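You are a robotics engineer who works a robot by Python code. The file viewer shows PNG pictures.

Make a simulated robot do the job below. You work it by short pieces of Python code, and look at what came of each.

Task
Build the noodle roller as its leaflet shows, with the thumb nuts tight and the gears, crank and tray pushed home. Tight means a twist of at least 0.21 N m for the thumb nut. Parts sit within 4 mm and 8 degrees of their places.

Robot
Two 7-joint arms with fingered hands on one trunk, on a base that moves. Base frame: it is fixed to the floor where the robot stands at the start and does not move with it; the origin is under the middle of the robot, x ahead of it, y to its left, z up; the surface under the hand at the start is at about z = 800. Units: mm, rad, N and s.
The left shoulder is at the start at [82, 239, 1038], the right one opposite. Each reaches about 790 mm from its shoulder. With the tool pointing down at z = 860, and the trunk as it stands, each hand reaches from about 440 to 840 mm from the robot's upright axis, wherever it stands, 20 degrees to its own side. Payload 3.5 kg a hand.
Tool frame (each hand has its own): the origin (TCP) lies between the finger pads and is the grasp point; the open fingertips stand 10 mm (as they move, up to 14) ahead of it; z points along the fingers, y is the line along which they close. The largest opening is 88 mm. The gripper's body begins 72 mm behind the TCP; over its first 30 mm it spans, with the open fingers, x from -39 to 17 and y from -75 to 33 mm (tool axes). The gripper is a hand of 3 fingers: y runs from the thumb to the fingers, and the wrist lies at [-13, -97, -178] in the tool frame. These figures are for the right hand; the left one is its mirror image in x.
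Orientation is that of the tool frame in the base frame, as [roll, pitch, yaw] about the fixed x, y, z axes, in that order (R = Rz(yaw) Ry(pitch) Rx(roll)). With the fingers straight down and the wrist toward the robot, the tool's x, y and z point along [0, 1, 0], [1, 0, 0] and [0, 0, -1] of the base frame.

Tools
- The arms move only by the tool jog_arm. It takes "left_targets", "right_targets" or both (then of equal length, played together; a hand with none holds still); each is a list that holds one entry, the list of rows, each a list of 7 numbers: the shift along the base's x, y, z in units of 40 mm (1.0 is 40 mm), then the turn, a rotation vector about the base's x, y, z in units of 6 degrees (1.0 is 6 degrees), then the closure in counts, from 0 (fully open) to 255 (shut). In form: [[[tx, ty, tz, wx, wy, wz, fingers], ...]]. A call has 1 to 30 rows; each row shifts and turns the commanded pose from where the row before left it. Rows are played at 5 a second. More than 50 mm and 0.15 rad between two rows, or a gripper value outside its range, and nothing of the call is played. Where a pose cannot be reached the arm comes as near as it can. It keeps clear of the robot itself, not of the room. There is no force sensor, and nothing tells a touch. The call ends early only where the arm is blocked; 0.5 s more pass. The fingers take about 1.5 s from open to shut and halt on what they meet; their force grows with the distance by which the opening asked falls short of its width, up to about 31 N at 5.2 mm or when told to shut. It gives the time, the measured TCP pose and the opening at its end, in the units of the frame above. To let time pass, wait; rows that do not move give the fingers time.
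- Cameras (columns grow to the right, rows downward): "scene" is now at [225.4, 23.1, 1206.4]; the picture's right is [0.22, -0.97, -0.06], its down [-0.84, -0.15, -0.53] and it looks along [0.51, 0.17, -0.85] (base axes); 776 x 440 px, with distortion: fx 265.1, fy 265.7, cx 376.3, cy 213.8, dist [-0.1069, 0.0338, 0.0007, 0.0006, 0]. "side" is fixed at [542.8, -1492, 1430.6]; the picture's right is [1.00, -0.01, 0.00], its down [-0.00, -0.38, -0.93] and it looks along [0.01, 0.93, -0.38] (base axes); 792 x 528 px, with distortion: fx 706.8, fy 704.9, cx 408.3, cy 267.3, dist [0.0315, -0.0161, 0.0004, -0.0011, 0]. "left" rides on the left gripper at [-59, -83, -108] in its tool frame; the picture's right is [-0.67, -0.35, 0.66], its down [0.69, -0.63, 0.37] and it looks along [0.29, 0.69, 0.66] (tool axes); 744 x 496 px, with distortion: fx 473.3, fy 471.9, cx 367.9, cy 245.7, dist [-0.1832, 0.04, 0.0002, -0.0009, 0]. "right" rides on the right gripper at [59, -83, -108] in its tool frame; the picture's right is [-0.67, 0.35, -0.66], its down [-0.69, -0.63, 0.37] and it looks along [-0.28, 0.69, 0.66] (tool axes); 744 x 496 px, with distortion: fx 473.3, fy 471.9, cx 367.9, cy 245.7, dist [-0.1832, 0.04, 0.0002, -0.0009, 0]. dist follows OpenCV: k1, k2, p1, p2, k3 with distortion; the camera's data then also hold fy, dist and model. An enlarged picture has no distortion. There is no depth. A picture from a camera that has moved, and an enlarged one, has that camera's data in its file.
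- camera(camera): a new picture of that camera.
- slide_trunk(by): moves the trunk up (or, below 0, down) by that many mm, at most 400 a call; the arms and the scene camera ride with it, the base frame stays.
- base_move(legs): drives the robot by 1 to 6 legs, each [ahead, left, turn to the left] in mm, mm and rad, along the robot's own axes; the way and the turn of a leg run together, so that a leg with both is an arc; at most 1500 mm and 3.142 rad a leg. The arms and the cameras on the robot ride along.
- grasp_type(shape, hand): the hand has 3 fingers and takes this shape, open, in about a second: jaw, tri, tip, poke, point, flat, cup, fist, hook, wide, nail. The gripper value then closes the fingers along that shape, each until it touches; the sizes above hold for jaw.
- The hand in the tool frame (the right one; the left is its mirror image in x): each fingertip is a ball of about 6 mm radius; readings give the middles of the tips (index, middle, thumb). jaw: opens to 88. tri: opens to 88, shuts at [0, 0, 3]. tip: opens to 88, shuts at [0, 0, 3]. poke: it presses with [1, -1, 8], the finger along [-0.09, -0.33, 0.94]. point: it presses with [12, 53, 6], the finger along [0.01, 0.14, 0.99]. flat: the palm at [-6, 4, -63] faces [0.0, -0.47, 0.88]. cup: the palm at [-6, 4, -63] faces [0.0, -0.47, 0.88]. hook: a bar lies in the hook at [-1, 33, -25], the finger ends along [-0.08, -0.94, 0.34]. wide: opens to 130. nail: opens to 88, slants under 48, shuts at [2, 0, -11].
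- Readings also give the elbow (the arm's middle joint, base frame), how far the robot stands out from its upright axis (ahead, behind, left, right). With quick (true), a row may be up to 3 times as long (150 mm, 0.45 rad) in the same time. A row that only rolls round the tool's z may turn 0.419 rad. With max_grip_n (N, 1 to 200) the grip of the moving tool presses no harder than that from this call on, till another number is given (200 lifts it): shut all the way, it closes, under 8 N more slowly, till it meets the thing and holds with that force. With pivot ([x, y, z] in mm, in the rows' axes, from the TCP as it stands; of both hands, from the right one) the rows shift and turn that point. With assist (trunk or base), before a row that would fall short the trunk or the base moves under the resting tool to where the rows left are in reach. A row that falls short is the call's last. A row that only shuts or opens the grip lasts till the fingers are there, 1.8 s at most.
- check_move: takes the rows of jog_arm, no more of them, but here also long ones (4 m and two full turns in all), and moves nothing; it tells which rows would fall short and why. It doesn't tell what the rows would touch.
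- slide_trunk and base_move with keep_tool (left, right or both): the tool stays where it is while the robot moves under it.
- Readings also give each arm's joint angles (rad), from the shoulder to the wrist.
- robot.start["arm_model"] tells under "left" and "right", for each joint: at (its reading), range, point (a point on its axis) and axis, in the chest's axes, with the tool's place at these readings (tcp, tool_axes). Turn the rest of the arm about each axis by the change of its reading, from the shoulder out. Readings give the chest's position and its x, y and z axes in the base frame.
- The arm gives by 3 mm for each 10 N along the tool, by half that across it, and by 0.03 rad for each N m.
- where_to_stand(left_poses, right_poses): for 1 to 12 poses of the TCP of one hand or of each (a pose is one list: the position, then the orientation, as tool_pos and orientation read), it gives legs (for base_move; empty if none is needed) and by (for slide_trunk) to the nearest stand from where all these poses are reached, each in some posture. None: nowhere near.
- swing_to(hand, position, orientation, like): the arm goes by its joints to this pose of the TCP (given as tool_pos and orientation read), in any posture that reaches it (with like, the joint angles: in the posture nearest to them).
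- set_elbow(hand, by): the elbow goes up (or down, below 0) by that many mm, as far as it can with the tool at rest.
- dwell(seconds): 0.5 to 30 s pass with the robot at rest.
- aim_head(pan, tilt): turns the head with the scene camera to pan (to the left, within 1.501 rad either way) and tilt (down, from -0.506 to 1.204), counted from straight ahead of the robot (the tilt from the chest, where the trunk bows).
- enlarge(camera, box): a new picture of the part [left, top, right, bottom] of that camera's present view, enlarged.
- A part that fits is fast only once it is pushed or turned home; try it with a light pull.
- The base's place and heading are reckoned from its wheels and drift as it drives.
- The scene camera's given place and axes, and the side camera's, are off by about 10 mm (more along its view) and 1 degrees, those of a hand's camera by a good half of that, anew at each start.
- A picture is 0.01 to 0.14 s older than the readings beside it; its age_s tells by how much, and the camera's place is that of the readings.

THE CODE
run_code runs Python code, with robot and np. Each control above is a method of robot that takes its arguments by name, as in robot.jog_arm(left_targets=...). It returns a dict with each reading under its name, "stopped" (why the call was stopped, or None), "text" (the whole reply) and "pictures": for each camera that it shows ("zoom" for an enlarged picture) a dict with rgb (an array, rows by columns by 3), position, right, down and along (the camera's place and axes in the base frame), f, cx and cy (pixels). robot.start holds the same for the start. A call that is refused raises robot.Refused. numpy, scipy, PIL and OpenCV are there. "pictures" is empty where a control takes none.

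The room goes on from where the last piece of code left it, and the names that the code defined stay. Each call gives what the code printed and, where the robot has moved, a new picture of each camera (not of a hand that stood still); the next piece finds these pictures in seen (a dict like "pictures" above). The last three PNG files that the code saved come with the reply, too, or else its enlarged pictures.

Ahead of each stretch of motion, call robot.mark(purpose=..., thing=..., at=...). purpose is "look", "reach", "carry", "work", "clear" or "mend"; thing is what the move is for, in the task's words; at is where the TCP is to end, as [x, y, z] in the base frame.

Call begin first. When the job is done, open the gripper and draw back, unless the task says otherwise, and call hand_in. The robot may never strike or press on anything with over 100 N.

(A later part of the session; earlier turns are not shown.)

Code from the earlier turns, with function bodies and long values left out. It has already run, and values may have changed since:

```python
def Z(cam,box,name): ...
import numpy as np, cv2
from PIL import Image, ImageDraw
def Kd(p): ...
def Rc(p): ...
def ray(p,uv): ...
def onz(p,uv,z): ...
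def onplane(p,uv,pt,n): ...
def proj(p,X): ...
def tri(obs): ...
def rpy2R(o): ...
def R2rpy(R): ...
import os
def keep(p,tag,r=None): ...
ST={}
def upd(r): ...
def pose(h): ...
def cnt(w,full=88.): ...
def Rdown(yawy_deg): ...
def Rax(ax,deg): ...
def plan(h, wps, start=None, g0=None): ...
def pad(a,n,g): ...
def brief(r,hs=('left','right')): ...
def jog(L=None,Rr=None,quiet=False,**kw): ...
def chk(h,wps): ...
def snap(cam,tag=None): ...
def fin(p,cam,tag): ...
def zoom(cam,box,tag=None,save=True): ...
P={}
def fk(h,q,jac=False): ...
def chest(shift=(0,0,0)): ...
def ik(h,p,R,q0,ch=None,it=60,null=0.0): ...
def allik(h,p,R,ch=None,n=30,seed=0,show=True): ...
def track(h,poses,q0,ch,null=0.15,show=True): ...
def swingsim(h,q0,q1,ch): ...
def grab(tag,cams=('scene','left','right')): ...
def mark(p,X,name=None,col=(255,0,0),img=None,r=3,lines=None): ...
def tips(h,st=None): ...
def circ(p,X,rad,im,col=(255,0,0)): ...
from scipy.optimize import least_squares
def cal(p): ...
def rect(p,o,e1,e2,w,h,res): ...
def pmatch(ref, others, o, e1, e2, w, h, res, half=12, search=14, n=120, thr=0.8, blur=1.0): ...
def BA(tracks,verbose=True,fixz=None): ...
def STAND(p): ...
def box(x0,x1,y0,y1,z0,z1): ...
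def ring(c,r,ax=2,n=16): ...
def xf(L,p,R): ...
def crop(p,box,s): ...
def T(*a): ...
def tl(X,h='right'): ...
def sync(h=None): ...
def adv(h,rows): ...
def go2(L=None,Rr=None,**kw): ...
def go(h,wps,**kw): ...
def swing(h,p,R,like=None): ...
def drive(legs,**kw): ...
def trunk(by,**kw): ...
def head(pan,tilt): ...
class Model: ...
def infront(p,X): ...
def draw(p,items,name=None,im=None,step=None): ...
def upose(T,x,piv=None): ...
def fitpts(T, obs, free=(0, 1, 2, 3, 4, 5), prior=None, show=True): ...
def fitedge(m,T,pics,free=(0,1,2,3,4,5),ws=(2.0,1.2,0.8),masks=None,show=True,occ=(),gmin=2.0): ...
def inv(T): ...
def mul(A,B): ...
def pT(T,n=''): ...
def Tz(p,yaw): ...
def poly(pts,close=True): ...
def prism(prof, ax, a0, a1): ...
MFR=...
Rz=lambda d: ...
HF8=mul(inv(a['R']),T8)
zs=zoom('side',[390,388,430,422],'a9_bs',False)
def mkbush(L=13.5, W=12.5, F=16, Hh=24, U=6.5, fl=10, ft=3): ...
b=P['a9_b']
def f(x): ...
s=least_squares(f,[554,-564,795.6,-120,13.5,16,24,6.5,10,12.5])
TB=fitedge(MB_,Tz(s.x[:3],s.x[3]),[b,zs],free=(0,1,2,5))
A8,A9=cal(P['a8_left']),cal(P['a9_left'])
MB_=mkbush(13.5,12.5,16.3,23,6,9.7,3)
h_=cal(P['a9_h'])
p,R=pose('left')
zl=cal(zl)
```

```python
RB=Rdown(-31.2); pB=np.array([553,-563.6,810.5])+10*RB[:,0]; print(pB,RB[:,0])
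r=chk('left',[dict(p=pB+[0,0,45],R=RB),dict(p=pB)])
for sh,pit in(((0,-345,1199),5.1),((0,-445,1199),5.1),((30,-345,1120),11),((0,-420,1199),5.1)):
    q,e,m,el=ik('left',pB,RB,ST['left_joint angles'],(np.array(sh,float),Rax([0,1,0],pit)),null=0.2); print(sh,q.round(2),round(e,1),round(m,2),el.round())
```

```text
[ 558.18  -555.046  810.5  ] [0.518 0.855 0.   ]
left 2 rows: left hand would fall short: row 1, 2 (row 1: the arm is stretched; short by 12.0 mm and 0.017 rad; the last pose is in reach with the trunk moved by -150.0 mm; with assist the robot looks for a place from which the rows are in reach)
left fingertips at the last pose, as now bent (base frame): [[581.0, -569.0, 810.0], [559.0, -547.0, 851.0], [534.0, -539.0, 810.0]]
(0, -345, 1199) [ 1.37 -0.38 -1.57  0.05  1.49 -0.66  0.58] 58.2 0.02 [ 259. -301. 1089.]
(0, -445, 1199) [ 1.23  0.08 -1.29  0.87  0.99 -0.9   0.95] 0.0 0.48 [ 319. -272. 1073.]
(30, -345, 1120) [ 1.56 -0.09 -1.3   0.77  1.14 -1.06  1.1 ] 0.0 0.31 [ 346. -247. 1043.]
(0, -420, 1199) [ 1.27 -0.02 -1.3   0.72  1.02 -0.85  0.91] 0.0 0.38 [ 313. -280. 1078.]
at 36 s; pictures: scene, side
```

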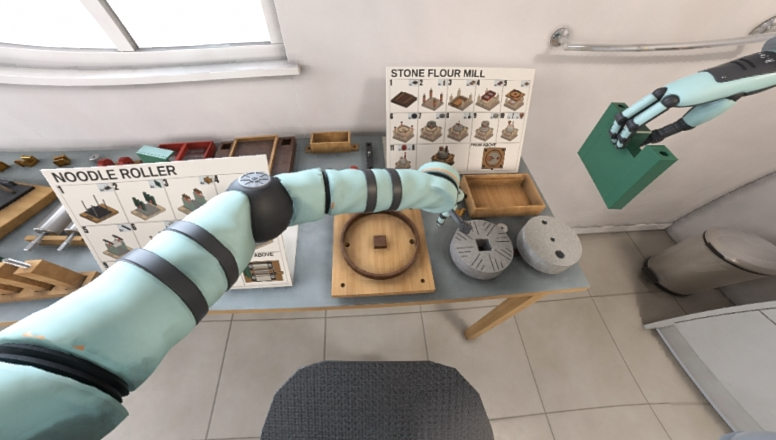

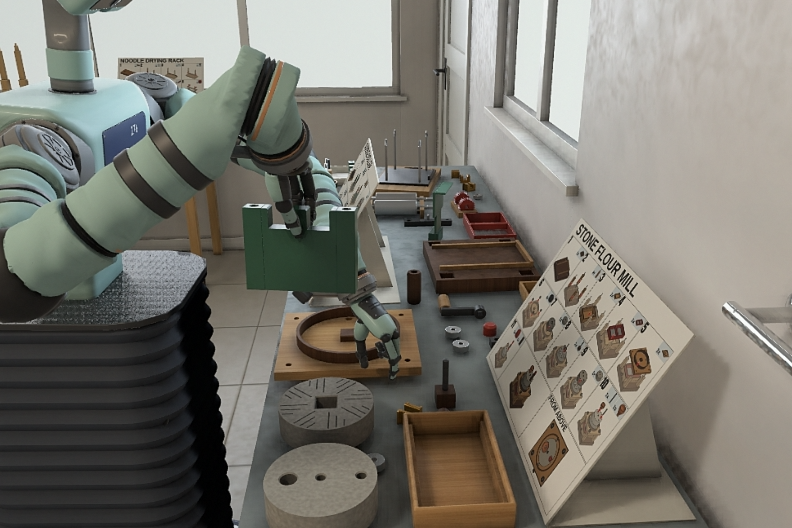

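```python
robot.mark(purpose='reach',thing='bushing on the right',at=[558,-555,810])
r=drive([[0,-100,0]],keep_tool='left')
a=snap('left','a10_left'); TB2=fitedge(MB_,TB,[a],free=(0,1,5),ws=(6,4,2,1)); pT(TB2); draw(a,[(MB_,TB2)],'z1')
print(ST['right_fingertips'])
```

```text
left p [ 503.3 -510.7  864.7] y [ 0.781 -0.625 -0.004] z [-0.002  0.003 -1.   ] w 43.4 q [ 1.32  0.42 -1.43  1.48  1.06 -1.02  1.18] elb [ 338. -175. 1115.]
right p [ 418.3 -805.4 1165.6] y [0.169 0.981 0.094] z [ 0.015  0.093 -0.996] w 19.3 q [ 0.72  1.34  0.02  1.6   2.86 -2.19 -0.07] elb [ 173. -956. 1175.]
t 38.3 base [2.0, -444.4, 0.012] chest [0.7, -444.4, 1198.3]
  edges: ['a10_left n223 in0.68']
 [ 552.2 -562.5  797.6] rpy deg [   0.     0.  -120.3]
[[1.4, 20.8, 3.3], [-10.5, 16.6, 2.9], [4.1, -5.8, -0.5]]
at 38 s; pictures: scene, right, left, side, z1.png
```

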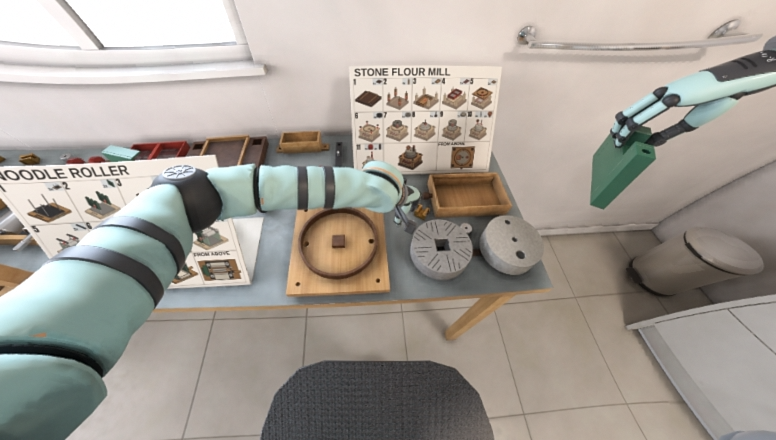

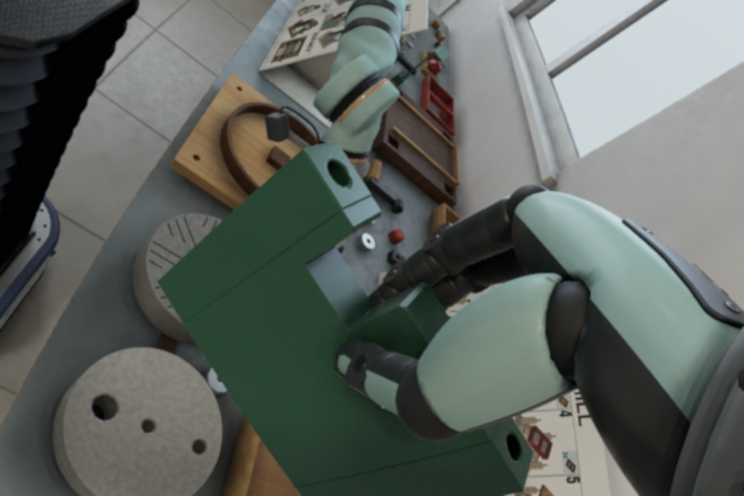

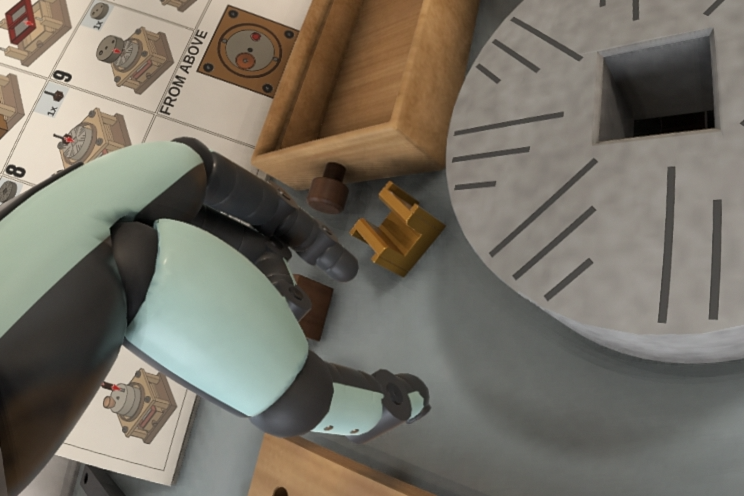

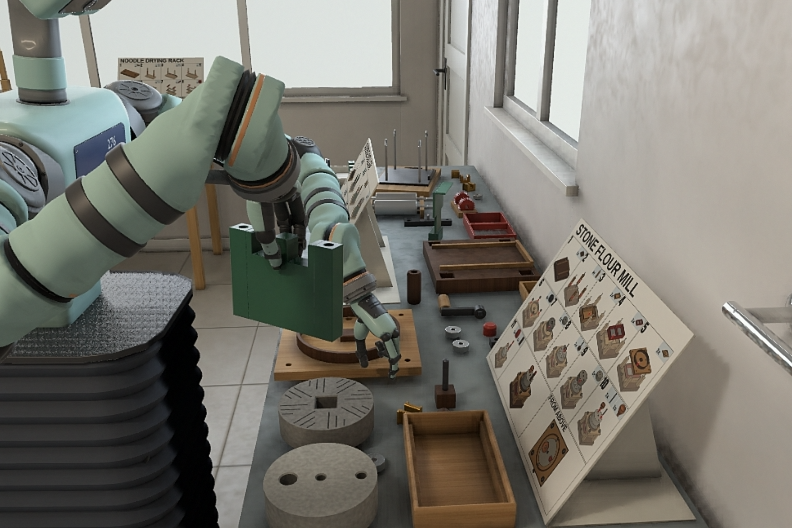

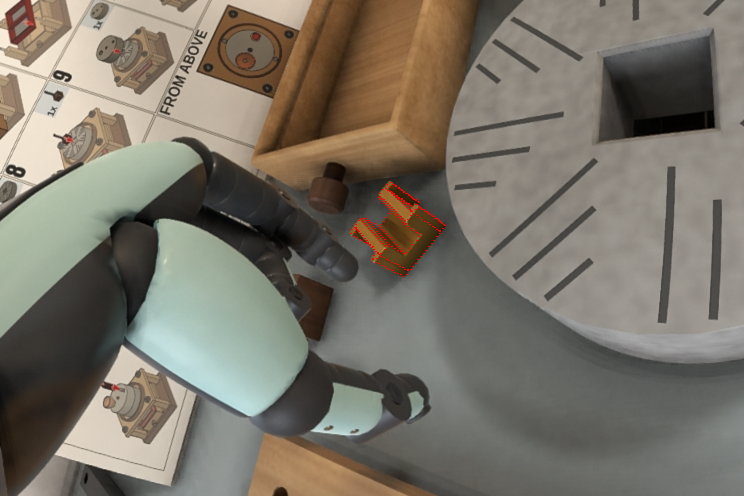

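```python
RB=Rdown(-30.5); pB=TB2[0]+[0,0,13.5]+10*RB[:,0]
go('left',[dict(p=pB+[0,0,30],R=RB,g=cnt(41),v=30)])
a=zoom('left',[280,200,480,420],'a11_b',False); TB3=fitedge(MB_,TB2,[a],free=(0,1,2,5),ws=(3,2,1)); pT(TB3); circ(cal(a),tips('left'),6,draw(a,[(MB_,TB3)])).save('z1.png')
print(((tips('left')-TB3[0])@TB3[1]).round(1))
```

```text
left p [ 555.8 -554.   839.2] y [ 0.86  -0.511 -0.003] z [-0.001  0.003 -1.   ] w 42.2 q [ 1.34  0.14 -1.41  1.    1.08 -0.94  1.09] elb [ 333. -253. 1102.]
t 39.3 base [2.0, -444.3, 0.012] chest [2.0, -446.1, 1198.9]
   left meas-cmd [-1.5 -0.1 -1.9] [ 0.17  0.07 -0.2 ]
  edges: ['a11_b n693 in0.53']
 [ 549.7 -562.5  799.6] rpy deg [   0.     0.  -120.5]
[[-10.6  27.5  36.9]
 [-18.3  -2.4  79.9]
 [-10.4 -27.1  37.8]]
at 39 s; pictures: scene, left, side, z1.png
```

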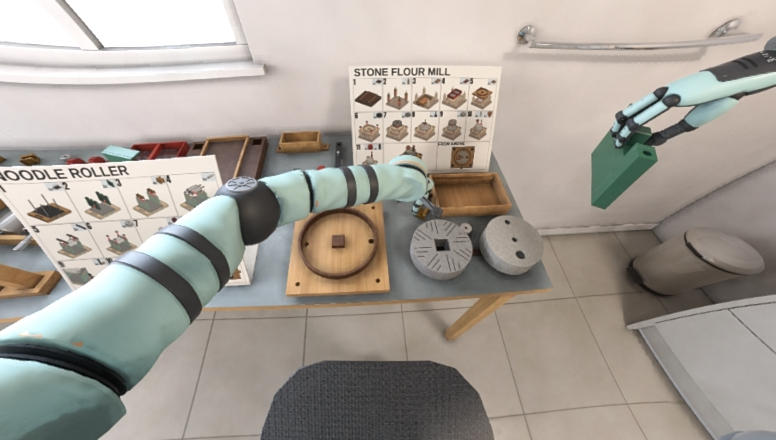

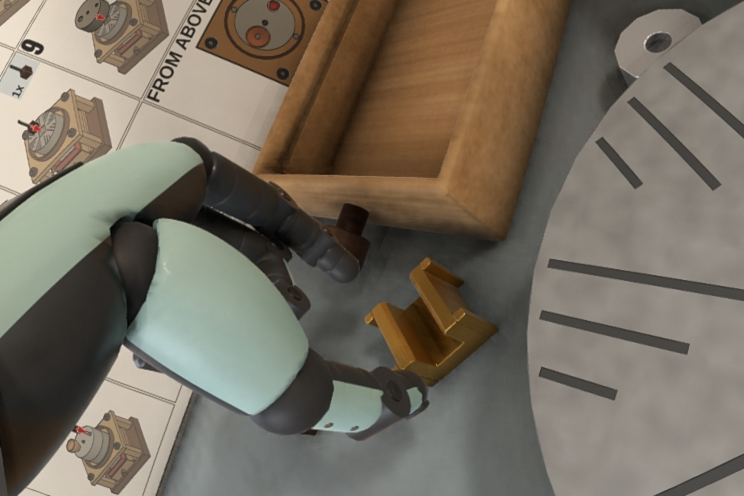

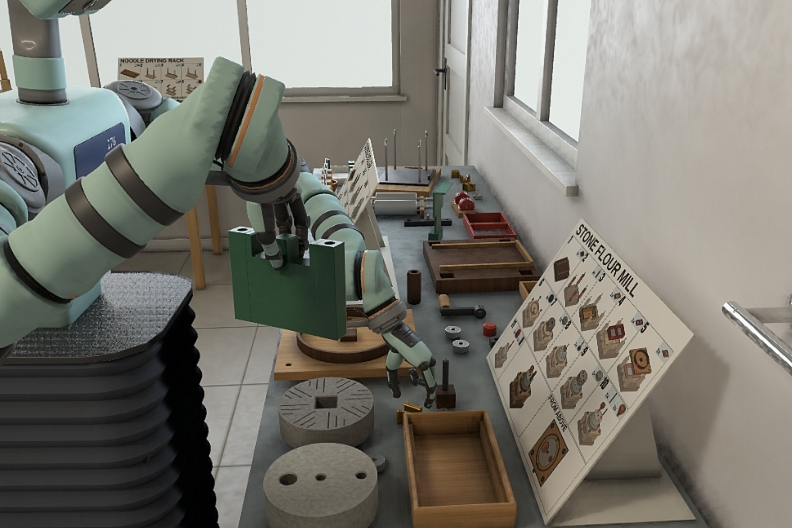

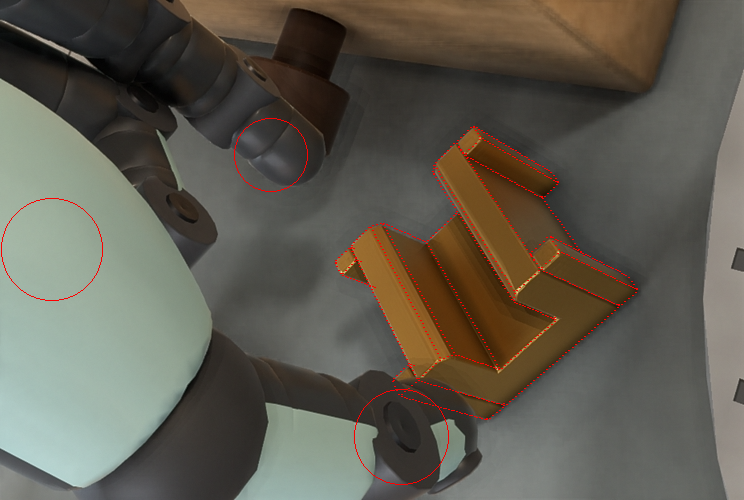

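```python
go('left',[dict(d=[0.8,0,-27.5],v=12),dict(g=255,gnow=True)],max_grip_n=12)
print(ST['left_fingertips'])
a=zoom('left',[280,220,480,440],'a12_b',False); TB4=fitedge(MB_,TB3,[a],ws=(3,2,1)); pT(TB4); print(((tips('left')-TB4[0])@TB4[1]).round(1))
if 22<ST['left_width']<30:
    robot.mark(purpose='carry',thing='bushing',at=[450,-330,1130])
    go('left',[dict(d=[-1,1,30],v=12),dict(d=[-10,10,60],v=30)])
    a=zoom('left',[280,220,480,440],'a13_b',False); TB5=fitedge(MB_,mul(a['L'],mul(inv(P['a12_b']['L']),TB4)),[a],ws=(3,2,1)); HB=mul(inv(a['L']),TB5); pT(HB,'in hand'); print(((tips('left')-TB5[0])@TB5[1]).round(1))
    draw(a,[(MB_,TB5)],'z1')
print(ST['right_fingertips'])
```

```text
left p [ 557.  -552.8  811.8] y [ 0.861 -0.509  0.002] z [ 0.004  0.003 -1.   ] w 23.0 q [ 1.3   0.1  -1.42  0.91  1.04 -0.87  1.05] elb [ 327. -266. 1088.]
t 41.8 base [2.0, -444.3, 0.012] chest [2.3, -445.3, 1197.5]
   left meas-cmd [-1.1  1.1 -1.8] [ 0.2  -0.22 -0.08]
[[-0.3, 15.7, 2.7], [6.3, -3.1, -44.3], [-0.5, -17.5, 1.6]]
  edges: ['a12_b n741 in0.49']
 [ 550.8 -561.2  800.2] rpy deg [   0.1    0.3 -120.4]
[[-10.1  16.8   8.9]
 [-16.8  -1.9  55.9]
 [-10.  -16.4  10. ]]
left p [ 546.8 -542.4  904.1] y [ 0.861 -0.509  0.004] z [ 0.006  0.002 -1.   ] w 22.6 q [ 1.41  0.29 -1.36  1.26  1.16 -1.12  1.21] elb [ 349. -220. 1134.]
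t 43.5 base [2.0, -444.3, 0.012] chest [2.2, -445.1, 1197.6]
   left meas-cmd [-0.3  0.5  0.5] [ 0.14 -0.32 -0.08]
  edges: ['a13_b n776 in0.52']
in hand [-9.7 -3.5 12.3] rpy deg [-179.5   -6.3  179.6]
[[-10.2  19.3   8.3]
 [-23.7   2.2  59.1]
 [-10.4 -13.9   9.7]]
[[4.6, 19.5, 2.5], [-9.2, 18.2, 3.0], [1.3, -6.0, -0.8]]
at 43 s; pictures: scene, left, side, z1.png
```

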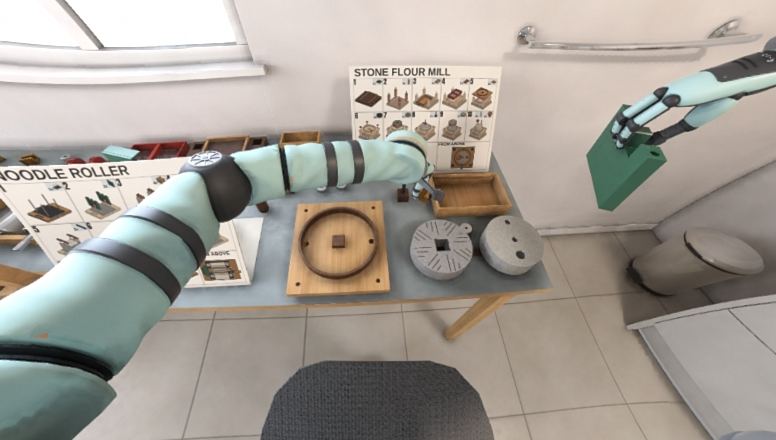

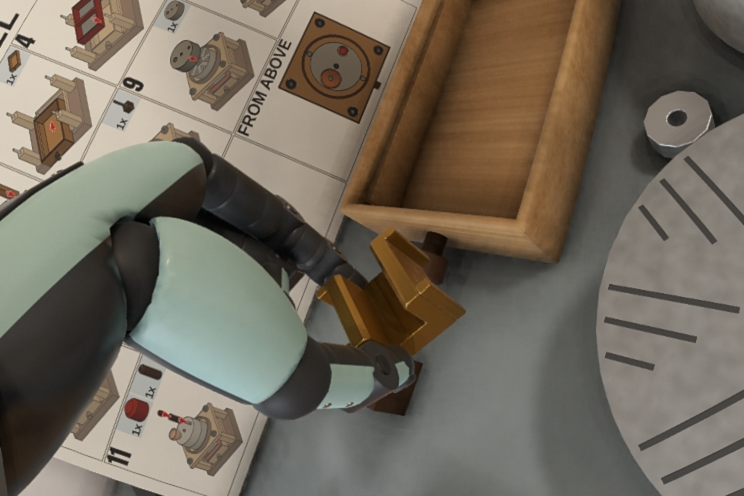

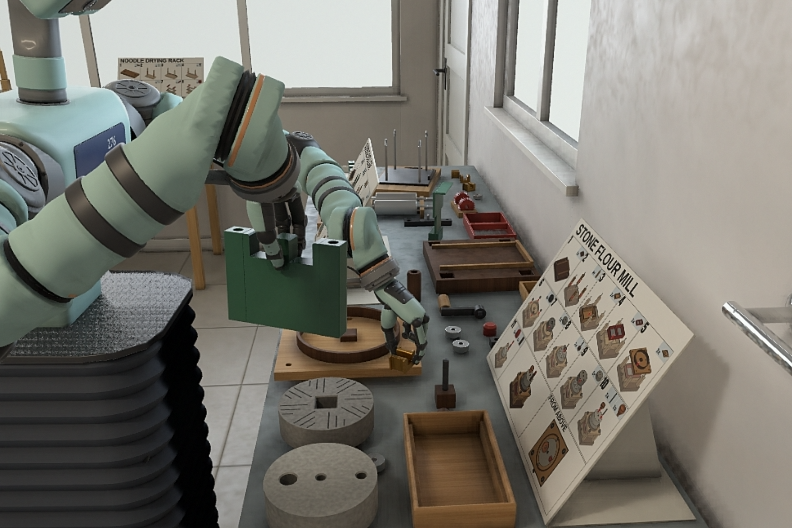

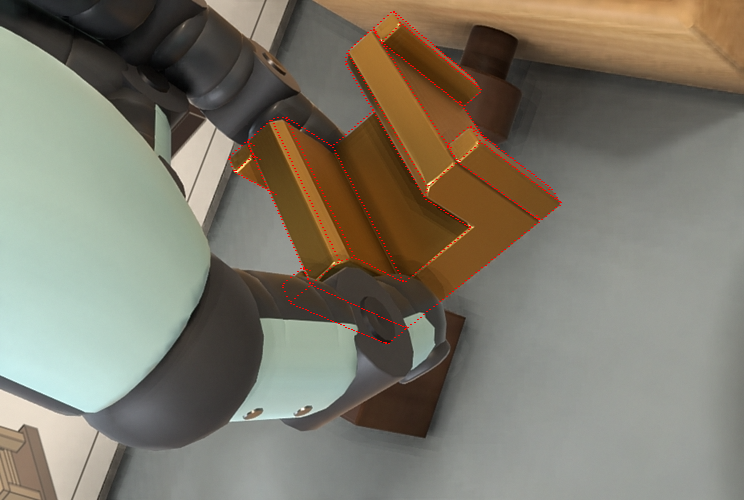

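```python
go('left',[dict(d=[-40,40,90],v=35)],max_grip_n=28)
def inhand(h,m,Hh,tag,box=None,ws=(3,2,1),name='z1'):
    a=zoom(h,box,tag,False) if box else snap(h,tag); Tq=a['L' if h=='left' else 'R']
    T=fitedge(m,mul(Tq,Hh),[a],ws=ws); H2=mul(inv(Tq),T); pT(H2,'t=%.1f in hand'%ST['time_s']); pT(T,'   world'); print('   tips in part',((tips(h)-T[0])@T[1]).round(1).tolist())
    if name: draw(a,[(m,T)],name)
    return H2
HB=inhand('left',MB_,HB,'a14_b',[280,220,480,440])
HF=inhand('right',MFR,HF8,'a14_r',ws=(8,5,3,2,1),name='z2')
```

```text
left p [ 506.9 -501.9  994.3] y [ 0.861 -0.509  0.004] z [ 0.006  0.002 -1.   ] w 18.4 q [ 1.52  0.53 -1.31  1.66  1.33 -1.34  1.4 ] elb [ 359. -166. 1188.]
t 44.7 base [2.0, -444.3, 0.012] chest [1.6, -443.0, 1198.6]
   left meas-cmd [-0.2  1.   0.7] [ 0.14 -0.32 -0.08]
  edges: ['a14_b n744 in0.42']
t=44.7 in hand [-9.3 -2.9 12.6] rpy deg [179.   -8.1 179.4]
   world [ 499.7 -508.4  981.6] rpy deg [  -0.8    8.4 -120. ]
   tips in part [[-10.2, 18.5, 8.9], [-25.3, 0.0, 58.7], [-11.0, -14.1, 9.3]]
  edges: ['a14_r n316 in0.81']
t=44.7 in hand [ 1.5 -3.8 77.8] rpy deg [ 171.6   -0.3 -171.4]
   world [ 418.8 -803.  1088.3] rpy deg [ -3.1   1.2 -18.3]
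   tips in part [[-7.0, 11.3, 77.7], [6.8, 12.1, 77.4], [0.0, -13.7, 77.4]]
at 45 s; pictures: scene, left, side, z1.png, z2.png
```

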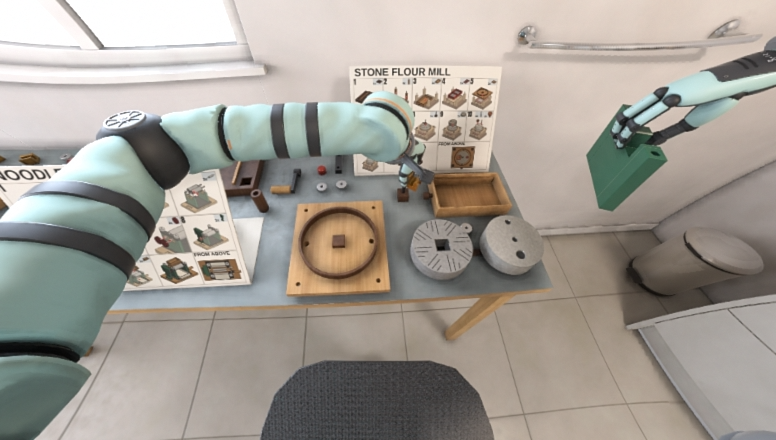

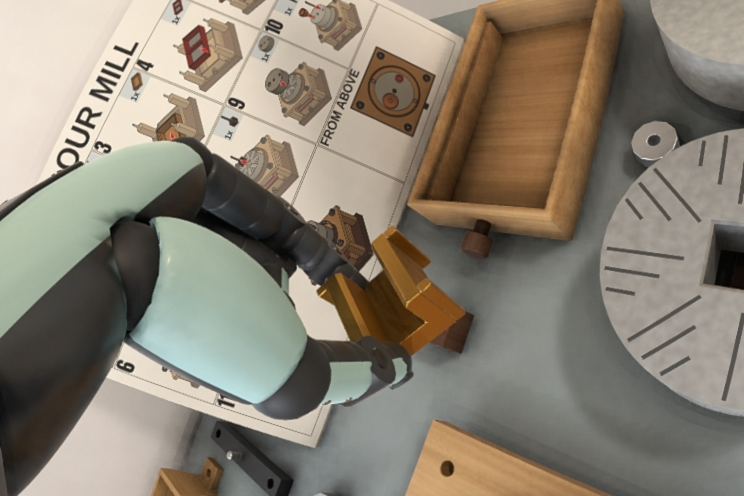

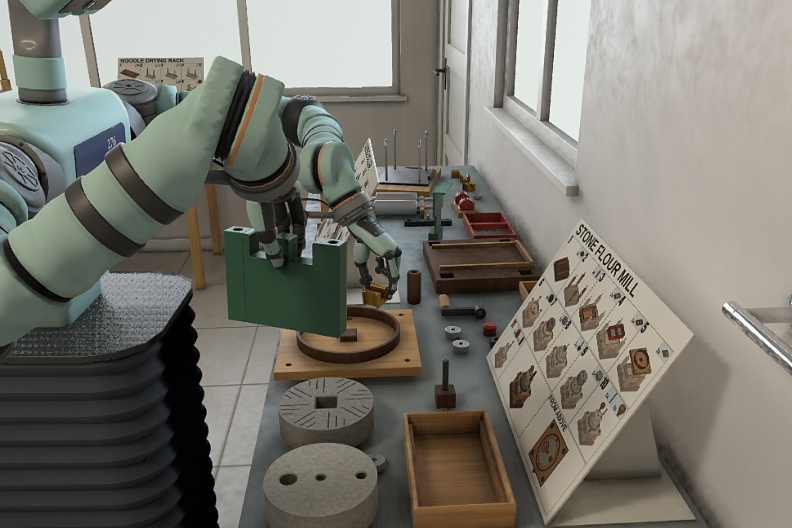

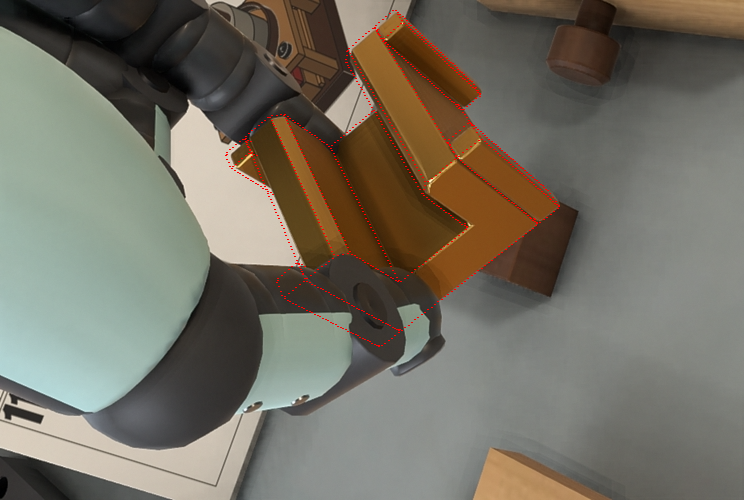

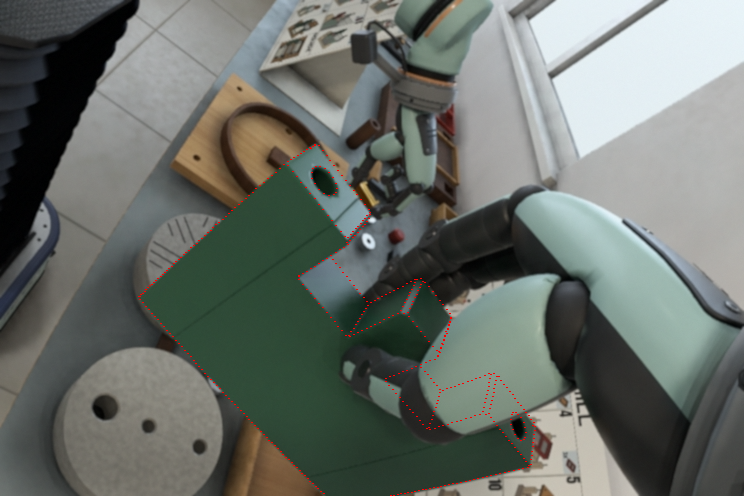

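```python
sd_=cal(P['a1_side']); s1=cal(P['a1_scene'])
Image.fromarray(P['s0_side']['rgb']).crop((30,240,330,528)).resize((900,864)).save('z1.png')
# column top plate at stand a1
print('plate front',[onz(s1,(378,361),z).round(0) for z in (880,900,920,940)])
for uv in[(207,268),(175,312),(195,252)]:
    print(uv,[onz(sd_,uv,z).round(0) for z in (880,900,920,940)])
print('table edge',[onz(cal(P['sc1']),uv,797.5).round(1) for uv in[(286,239),(442,440)]],[onz(s1,uv,797.5).round(1) for uv in[(5,321),(300,308),(588,288)]])
a=zoom('right',[0,0,260,380],'z2')
```

```text
plate front [array([ 181., -343.,  880.]), array([ 179., -343.,  900.]), array([ 177., -342.,  920.]), array([ 175., -342.,  940.])]
(207, 268) [array([ 137., -132.,  880.]), array([ 152., -181.,  900.]), array([ 167., -230.,  920.]), array([ 181., -279.,  940.])]
(175, 312) [array([ 134., -340.,  880.]), array([ 149., -382.,  900.]), array([ 164., -423.,  920.]), array([ 178., -464.,  940.])]
(195, 252) [array([ 87., -39., 880.]), array([104., -91., 900.]), array([ 120., -144.,  920.]), array([ 137., -196.,  940.])]
table edge [array([ 223.1, 1027. ,  797.5]), array([260.6, 237.4, 797.5])] [array([251.6, 472.7, 797.5]), array([ 293.4, -171.7,  797.5]), array([ 339. , -859. ,  797.5])]
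at 45 s; pictures: z1.png, z2.png
```

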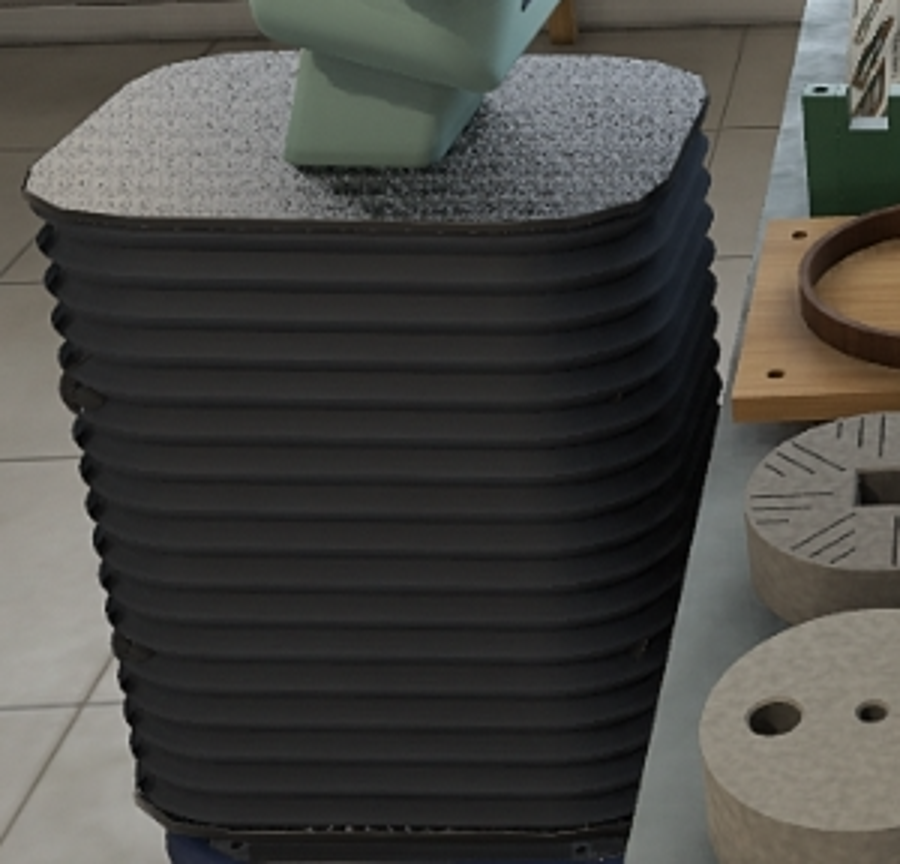

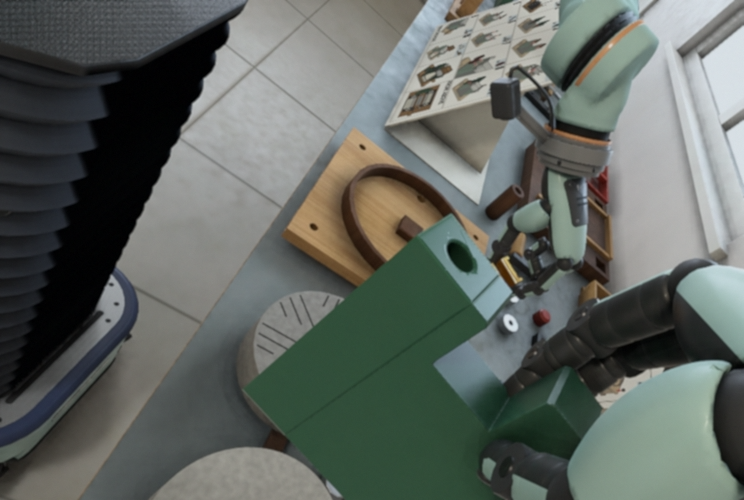

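```python
RFc=Rax([1,0,0],8)@Rdown(88)
L=[dict(p=[440,-330,1120],R=Rdown(-50),v=36),dict(p=[420,-194,1140],R=Rdown(-68),v=36)]
Rr=[dict(p=[470,-600,1175],R=RFc,n=9)]
chk('left',L); chk('right',Rr)
robot.mark(purpose='carry',thing='side frame and bushing',at=[465,775,1175])
r=go2(L=L,Rr=Rr)
HB=inhand('left',MB_,HB,'a15_b',[280,220,480,440])
HF=inhand('right',MFR,HF,'a15_r',ws=(8,5,3,2,1),name='z2')
```

```text
left 4 rows: every row is in reach
left fingertips at the last pose, as now bent (base frame): [[426.0, -210.0, 1136.0], [426.0, -191.0, 1188.0], [413.0, -179.0, 1137.0]]
right 2 rows: every row is in reach
right fingertips at the last pose, as now bent (base frame): [[467.0, -577.0, 1175.0], [479.0, -580.0, 1175.0], [469.0, -604.0, 1176.0]]
left p [ 419.  -193.6 1140.1] y [ 0.375 -0.927 -0.002] z [-0.005 -0.    -1.   ] w 18.3 q [ 1.26  1.58 -0.83  1.98  2.51 -1.37 -0.09] elb [ 164.   70. 1265.]
right p [ 470.2 -599.  1175.4] y [0.038 0.989 0.14 ] z [ 0.001  0.14  -0.99 ] w 18.8 q [ 1.15  0.91 -0.3   1.66  2.54 -2.02  0.13] elb [ 299. -856. 1157.]
t 48.1 base [2.0, -444.3, 0.012] chest [1.3, -440.6, 1196.7]
   left meas-cmd [-1.   0.4  0.1] [-0.02  0.3   0.  ]
   right meas-cmd [0.2 1.  0.4] [ 0.06 -0.05 -0.17]
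  edges: ['a15_b n744 in0.51']
t=48.1 in hand [-9.6 -1.2 12.5] rpy deg [179.3  -9.2 179.5]
   world [ 409.6 -196.1 1127.7] rpy deg [  -0.8    8.9 -157.6]
   tips in part [[-10.6, 16.8, 8.4], [-26.6, -1.4, 58.1], [-11.5, -15.8, 9.0]]
  edges: ['a15_r n304 in0.82']
t=48.1 in hand [ 0.5 -6.1 77.9] rpy deg [ 171.3    0.9 -170.1]
   world [ 469.5 -594.1 1097.4] rpy deg [ -0.8   0.7 -12.1]
   tips in part [[-7.8, 14.5, 77.3], [6.8, 14.5, 77.7], [0.4, -11.9, 77.8]]
at 48 s; pictures: scene, right, left, side, z1.png, z2.png
```

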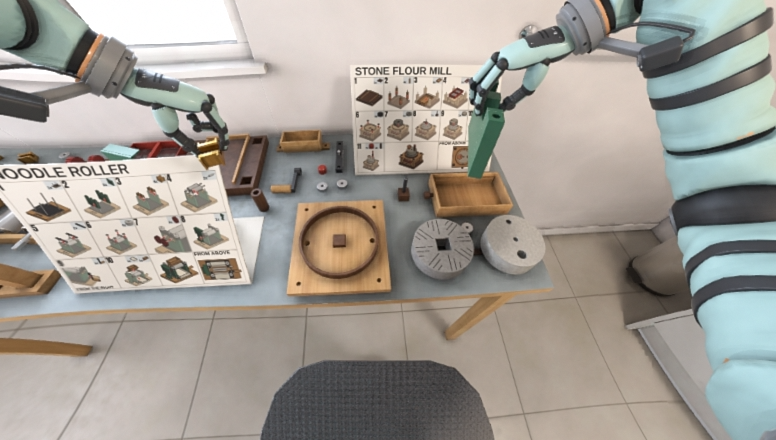

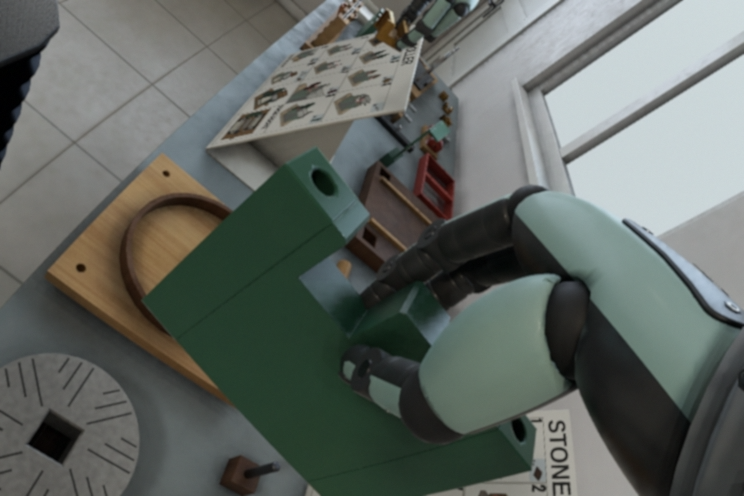

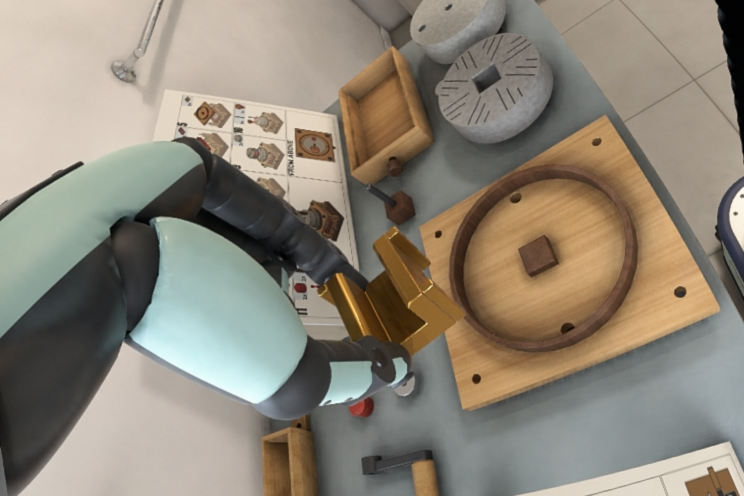

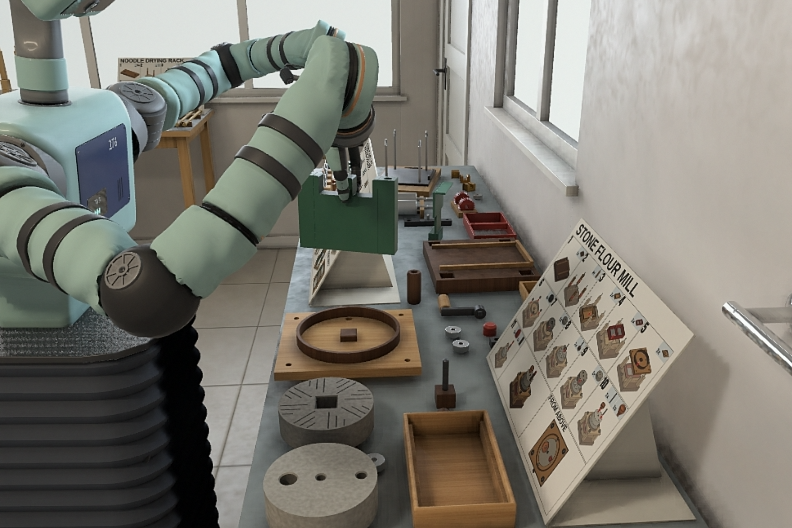

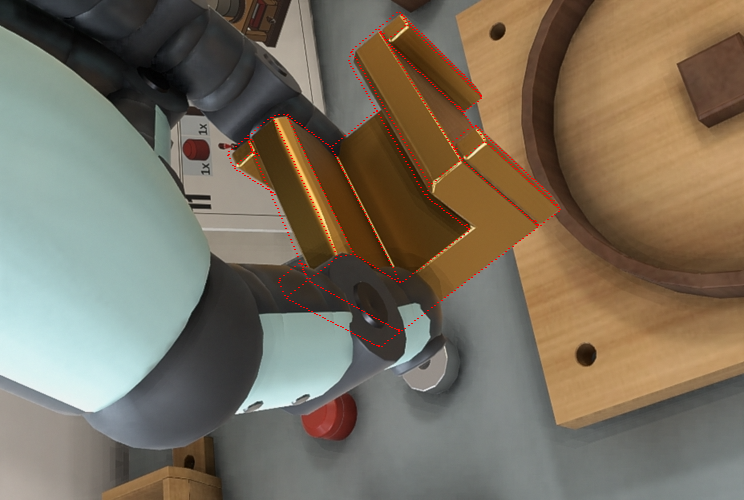

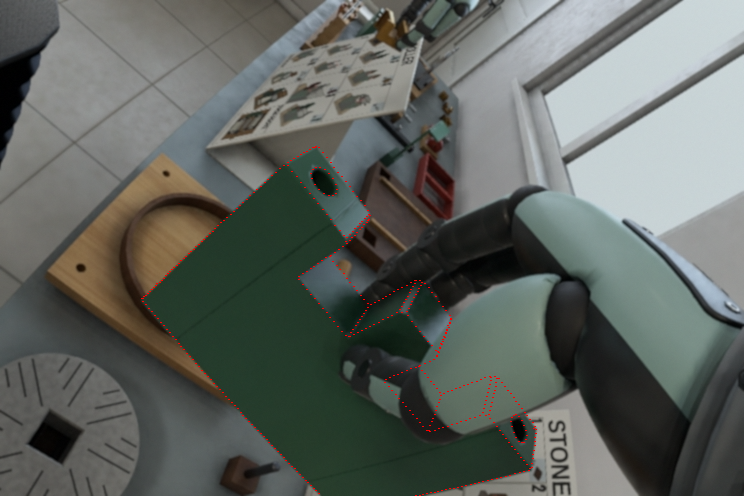

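```python
def driveto(x,y,th,**kw):
    x0,y0,t0=ST['robot x, y, heading']; tm=(t0+th)/2; dx,dy=x-x0,y-y0
    return drive([[dx*np.cos(tm)+dy*np.sin(tm),-dx*np.sin(tm)+dy*np.cos(tm),th-t0]],**kw)
r=driveto(-20,900,0.06)
grab('b0',('scene','left','right','side'))
HB=inhand('left',MB_,HB,'b0_b',[280,220,480,440],name=None)
HF=inhand('right',MFR,HF,'b0_r',ws=(8,5,3,2,1),name=None)
```

```text
left p [ 396.2 1135.6 1140.8] y [ 0.413 -0.911  0.007] z [ 0.005 -0.005 -1.   ] w 18.4 q [ 1.25  1.59 -0.83  1.99  2.51 -1.35 -0.1 ] elb [ 132. 1390. 1268.]
right p [ 465.   732.3 1176.4] y [-0.007  0.99   0.143] z [-0.003  0.143 -0.99 ] w 19.4 q [ 1.15  0.91 -0.3   1.66  2.54 -2.02  0.13] elb [ 304.  471. 1157.]
t 54.9 base [-8.0, 871.0, 0.056] chest [-10.7, 870.7, 1197.5]
  edges: ['b0_b n744 in0.51']
t=54.9 in hand [-9.9 -5.2 11.2] rpy deg [ 178.8   -9.8 -178.7]
   world [ 385.1 1136.2 1129.5] rpy deg [  -0.8   10.  -156.9]
   tips in part [[-11.3, 20.5, 7.1], [-27.3, 1.6, 56.5], [-12.6, -11.7, 7.0]]
  edges: ['b0_r n324 in0.84']
t=54.9 in hand [ 0.7 -6.5 78.6] rpy deg [ 171.1    1.1 -167.7]
   world [ 464.1  737.2 1097.6] rpy deg [ -0.9   0.8 -11.9]
   tips in part [[-6.7, 14.3, 78.7], [5.9, 13.7, 78.8], [0.3, -12.2, 78.7]]
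at 55 s; pictures: scene, right, left, side, 132_zoom.png
```

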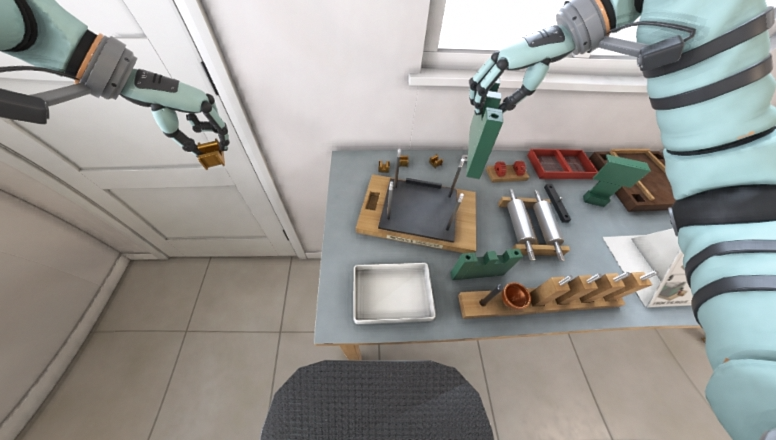

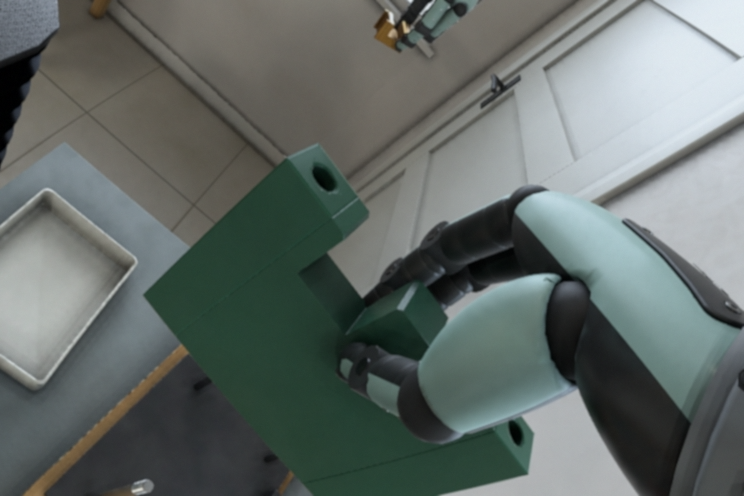

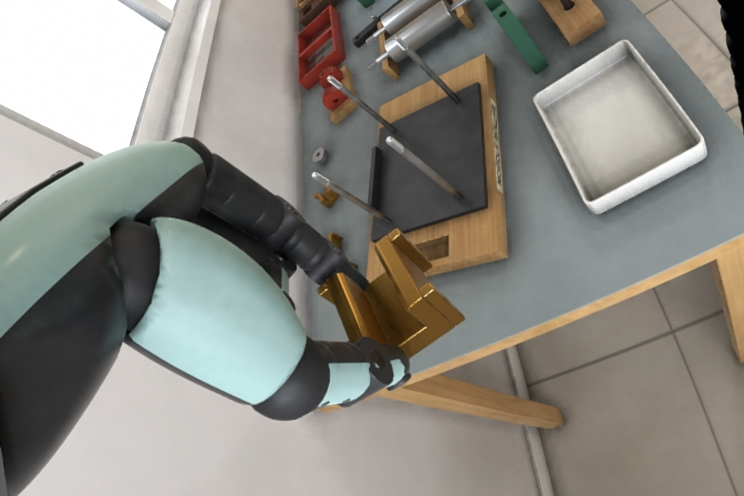

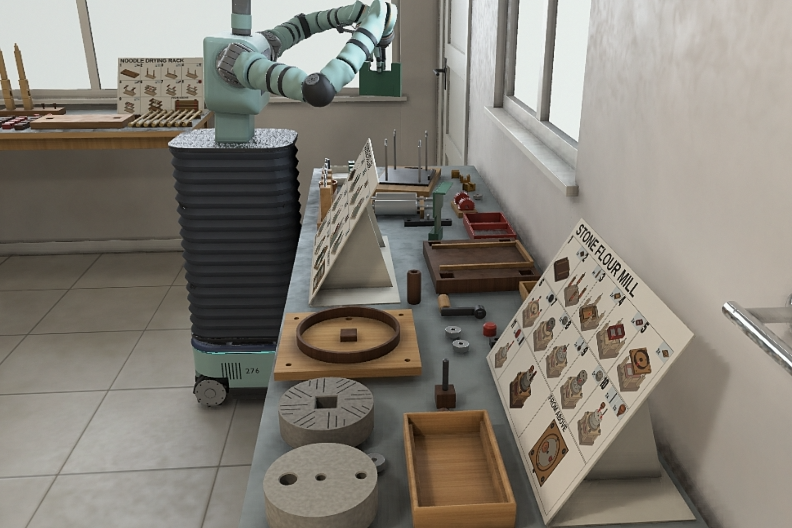

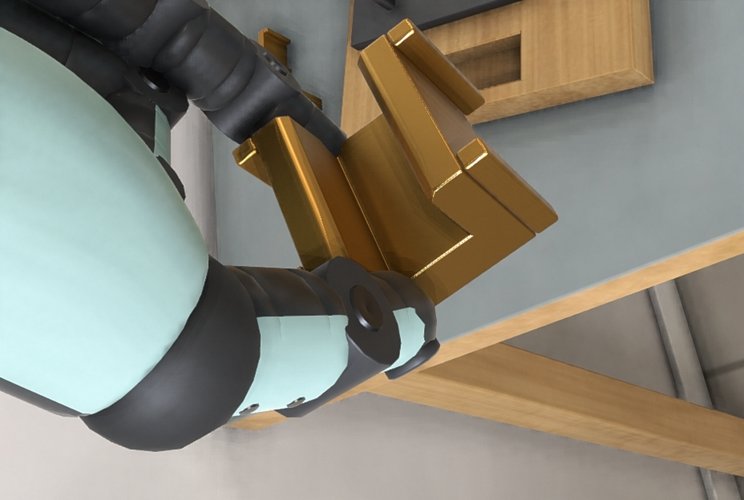

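```python
zoom('scene',[345,140,490,255],'b0_sz'); zoom('left',[300,25,520,280],'b0_lz'); zoom('side',[375,122,450,200],'b0_dz');
```

```text
at 55 s; pictures: b0_sz.png, b0_lz.png, b0_dz.png
```

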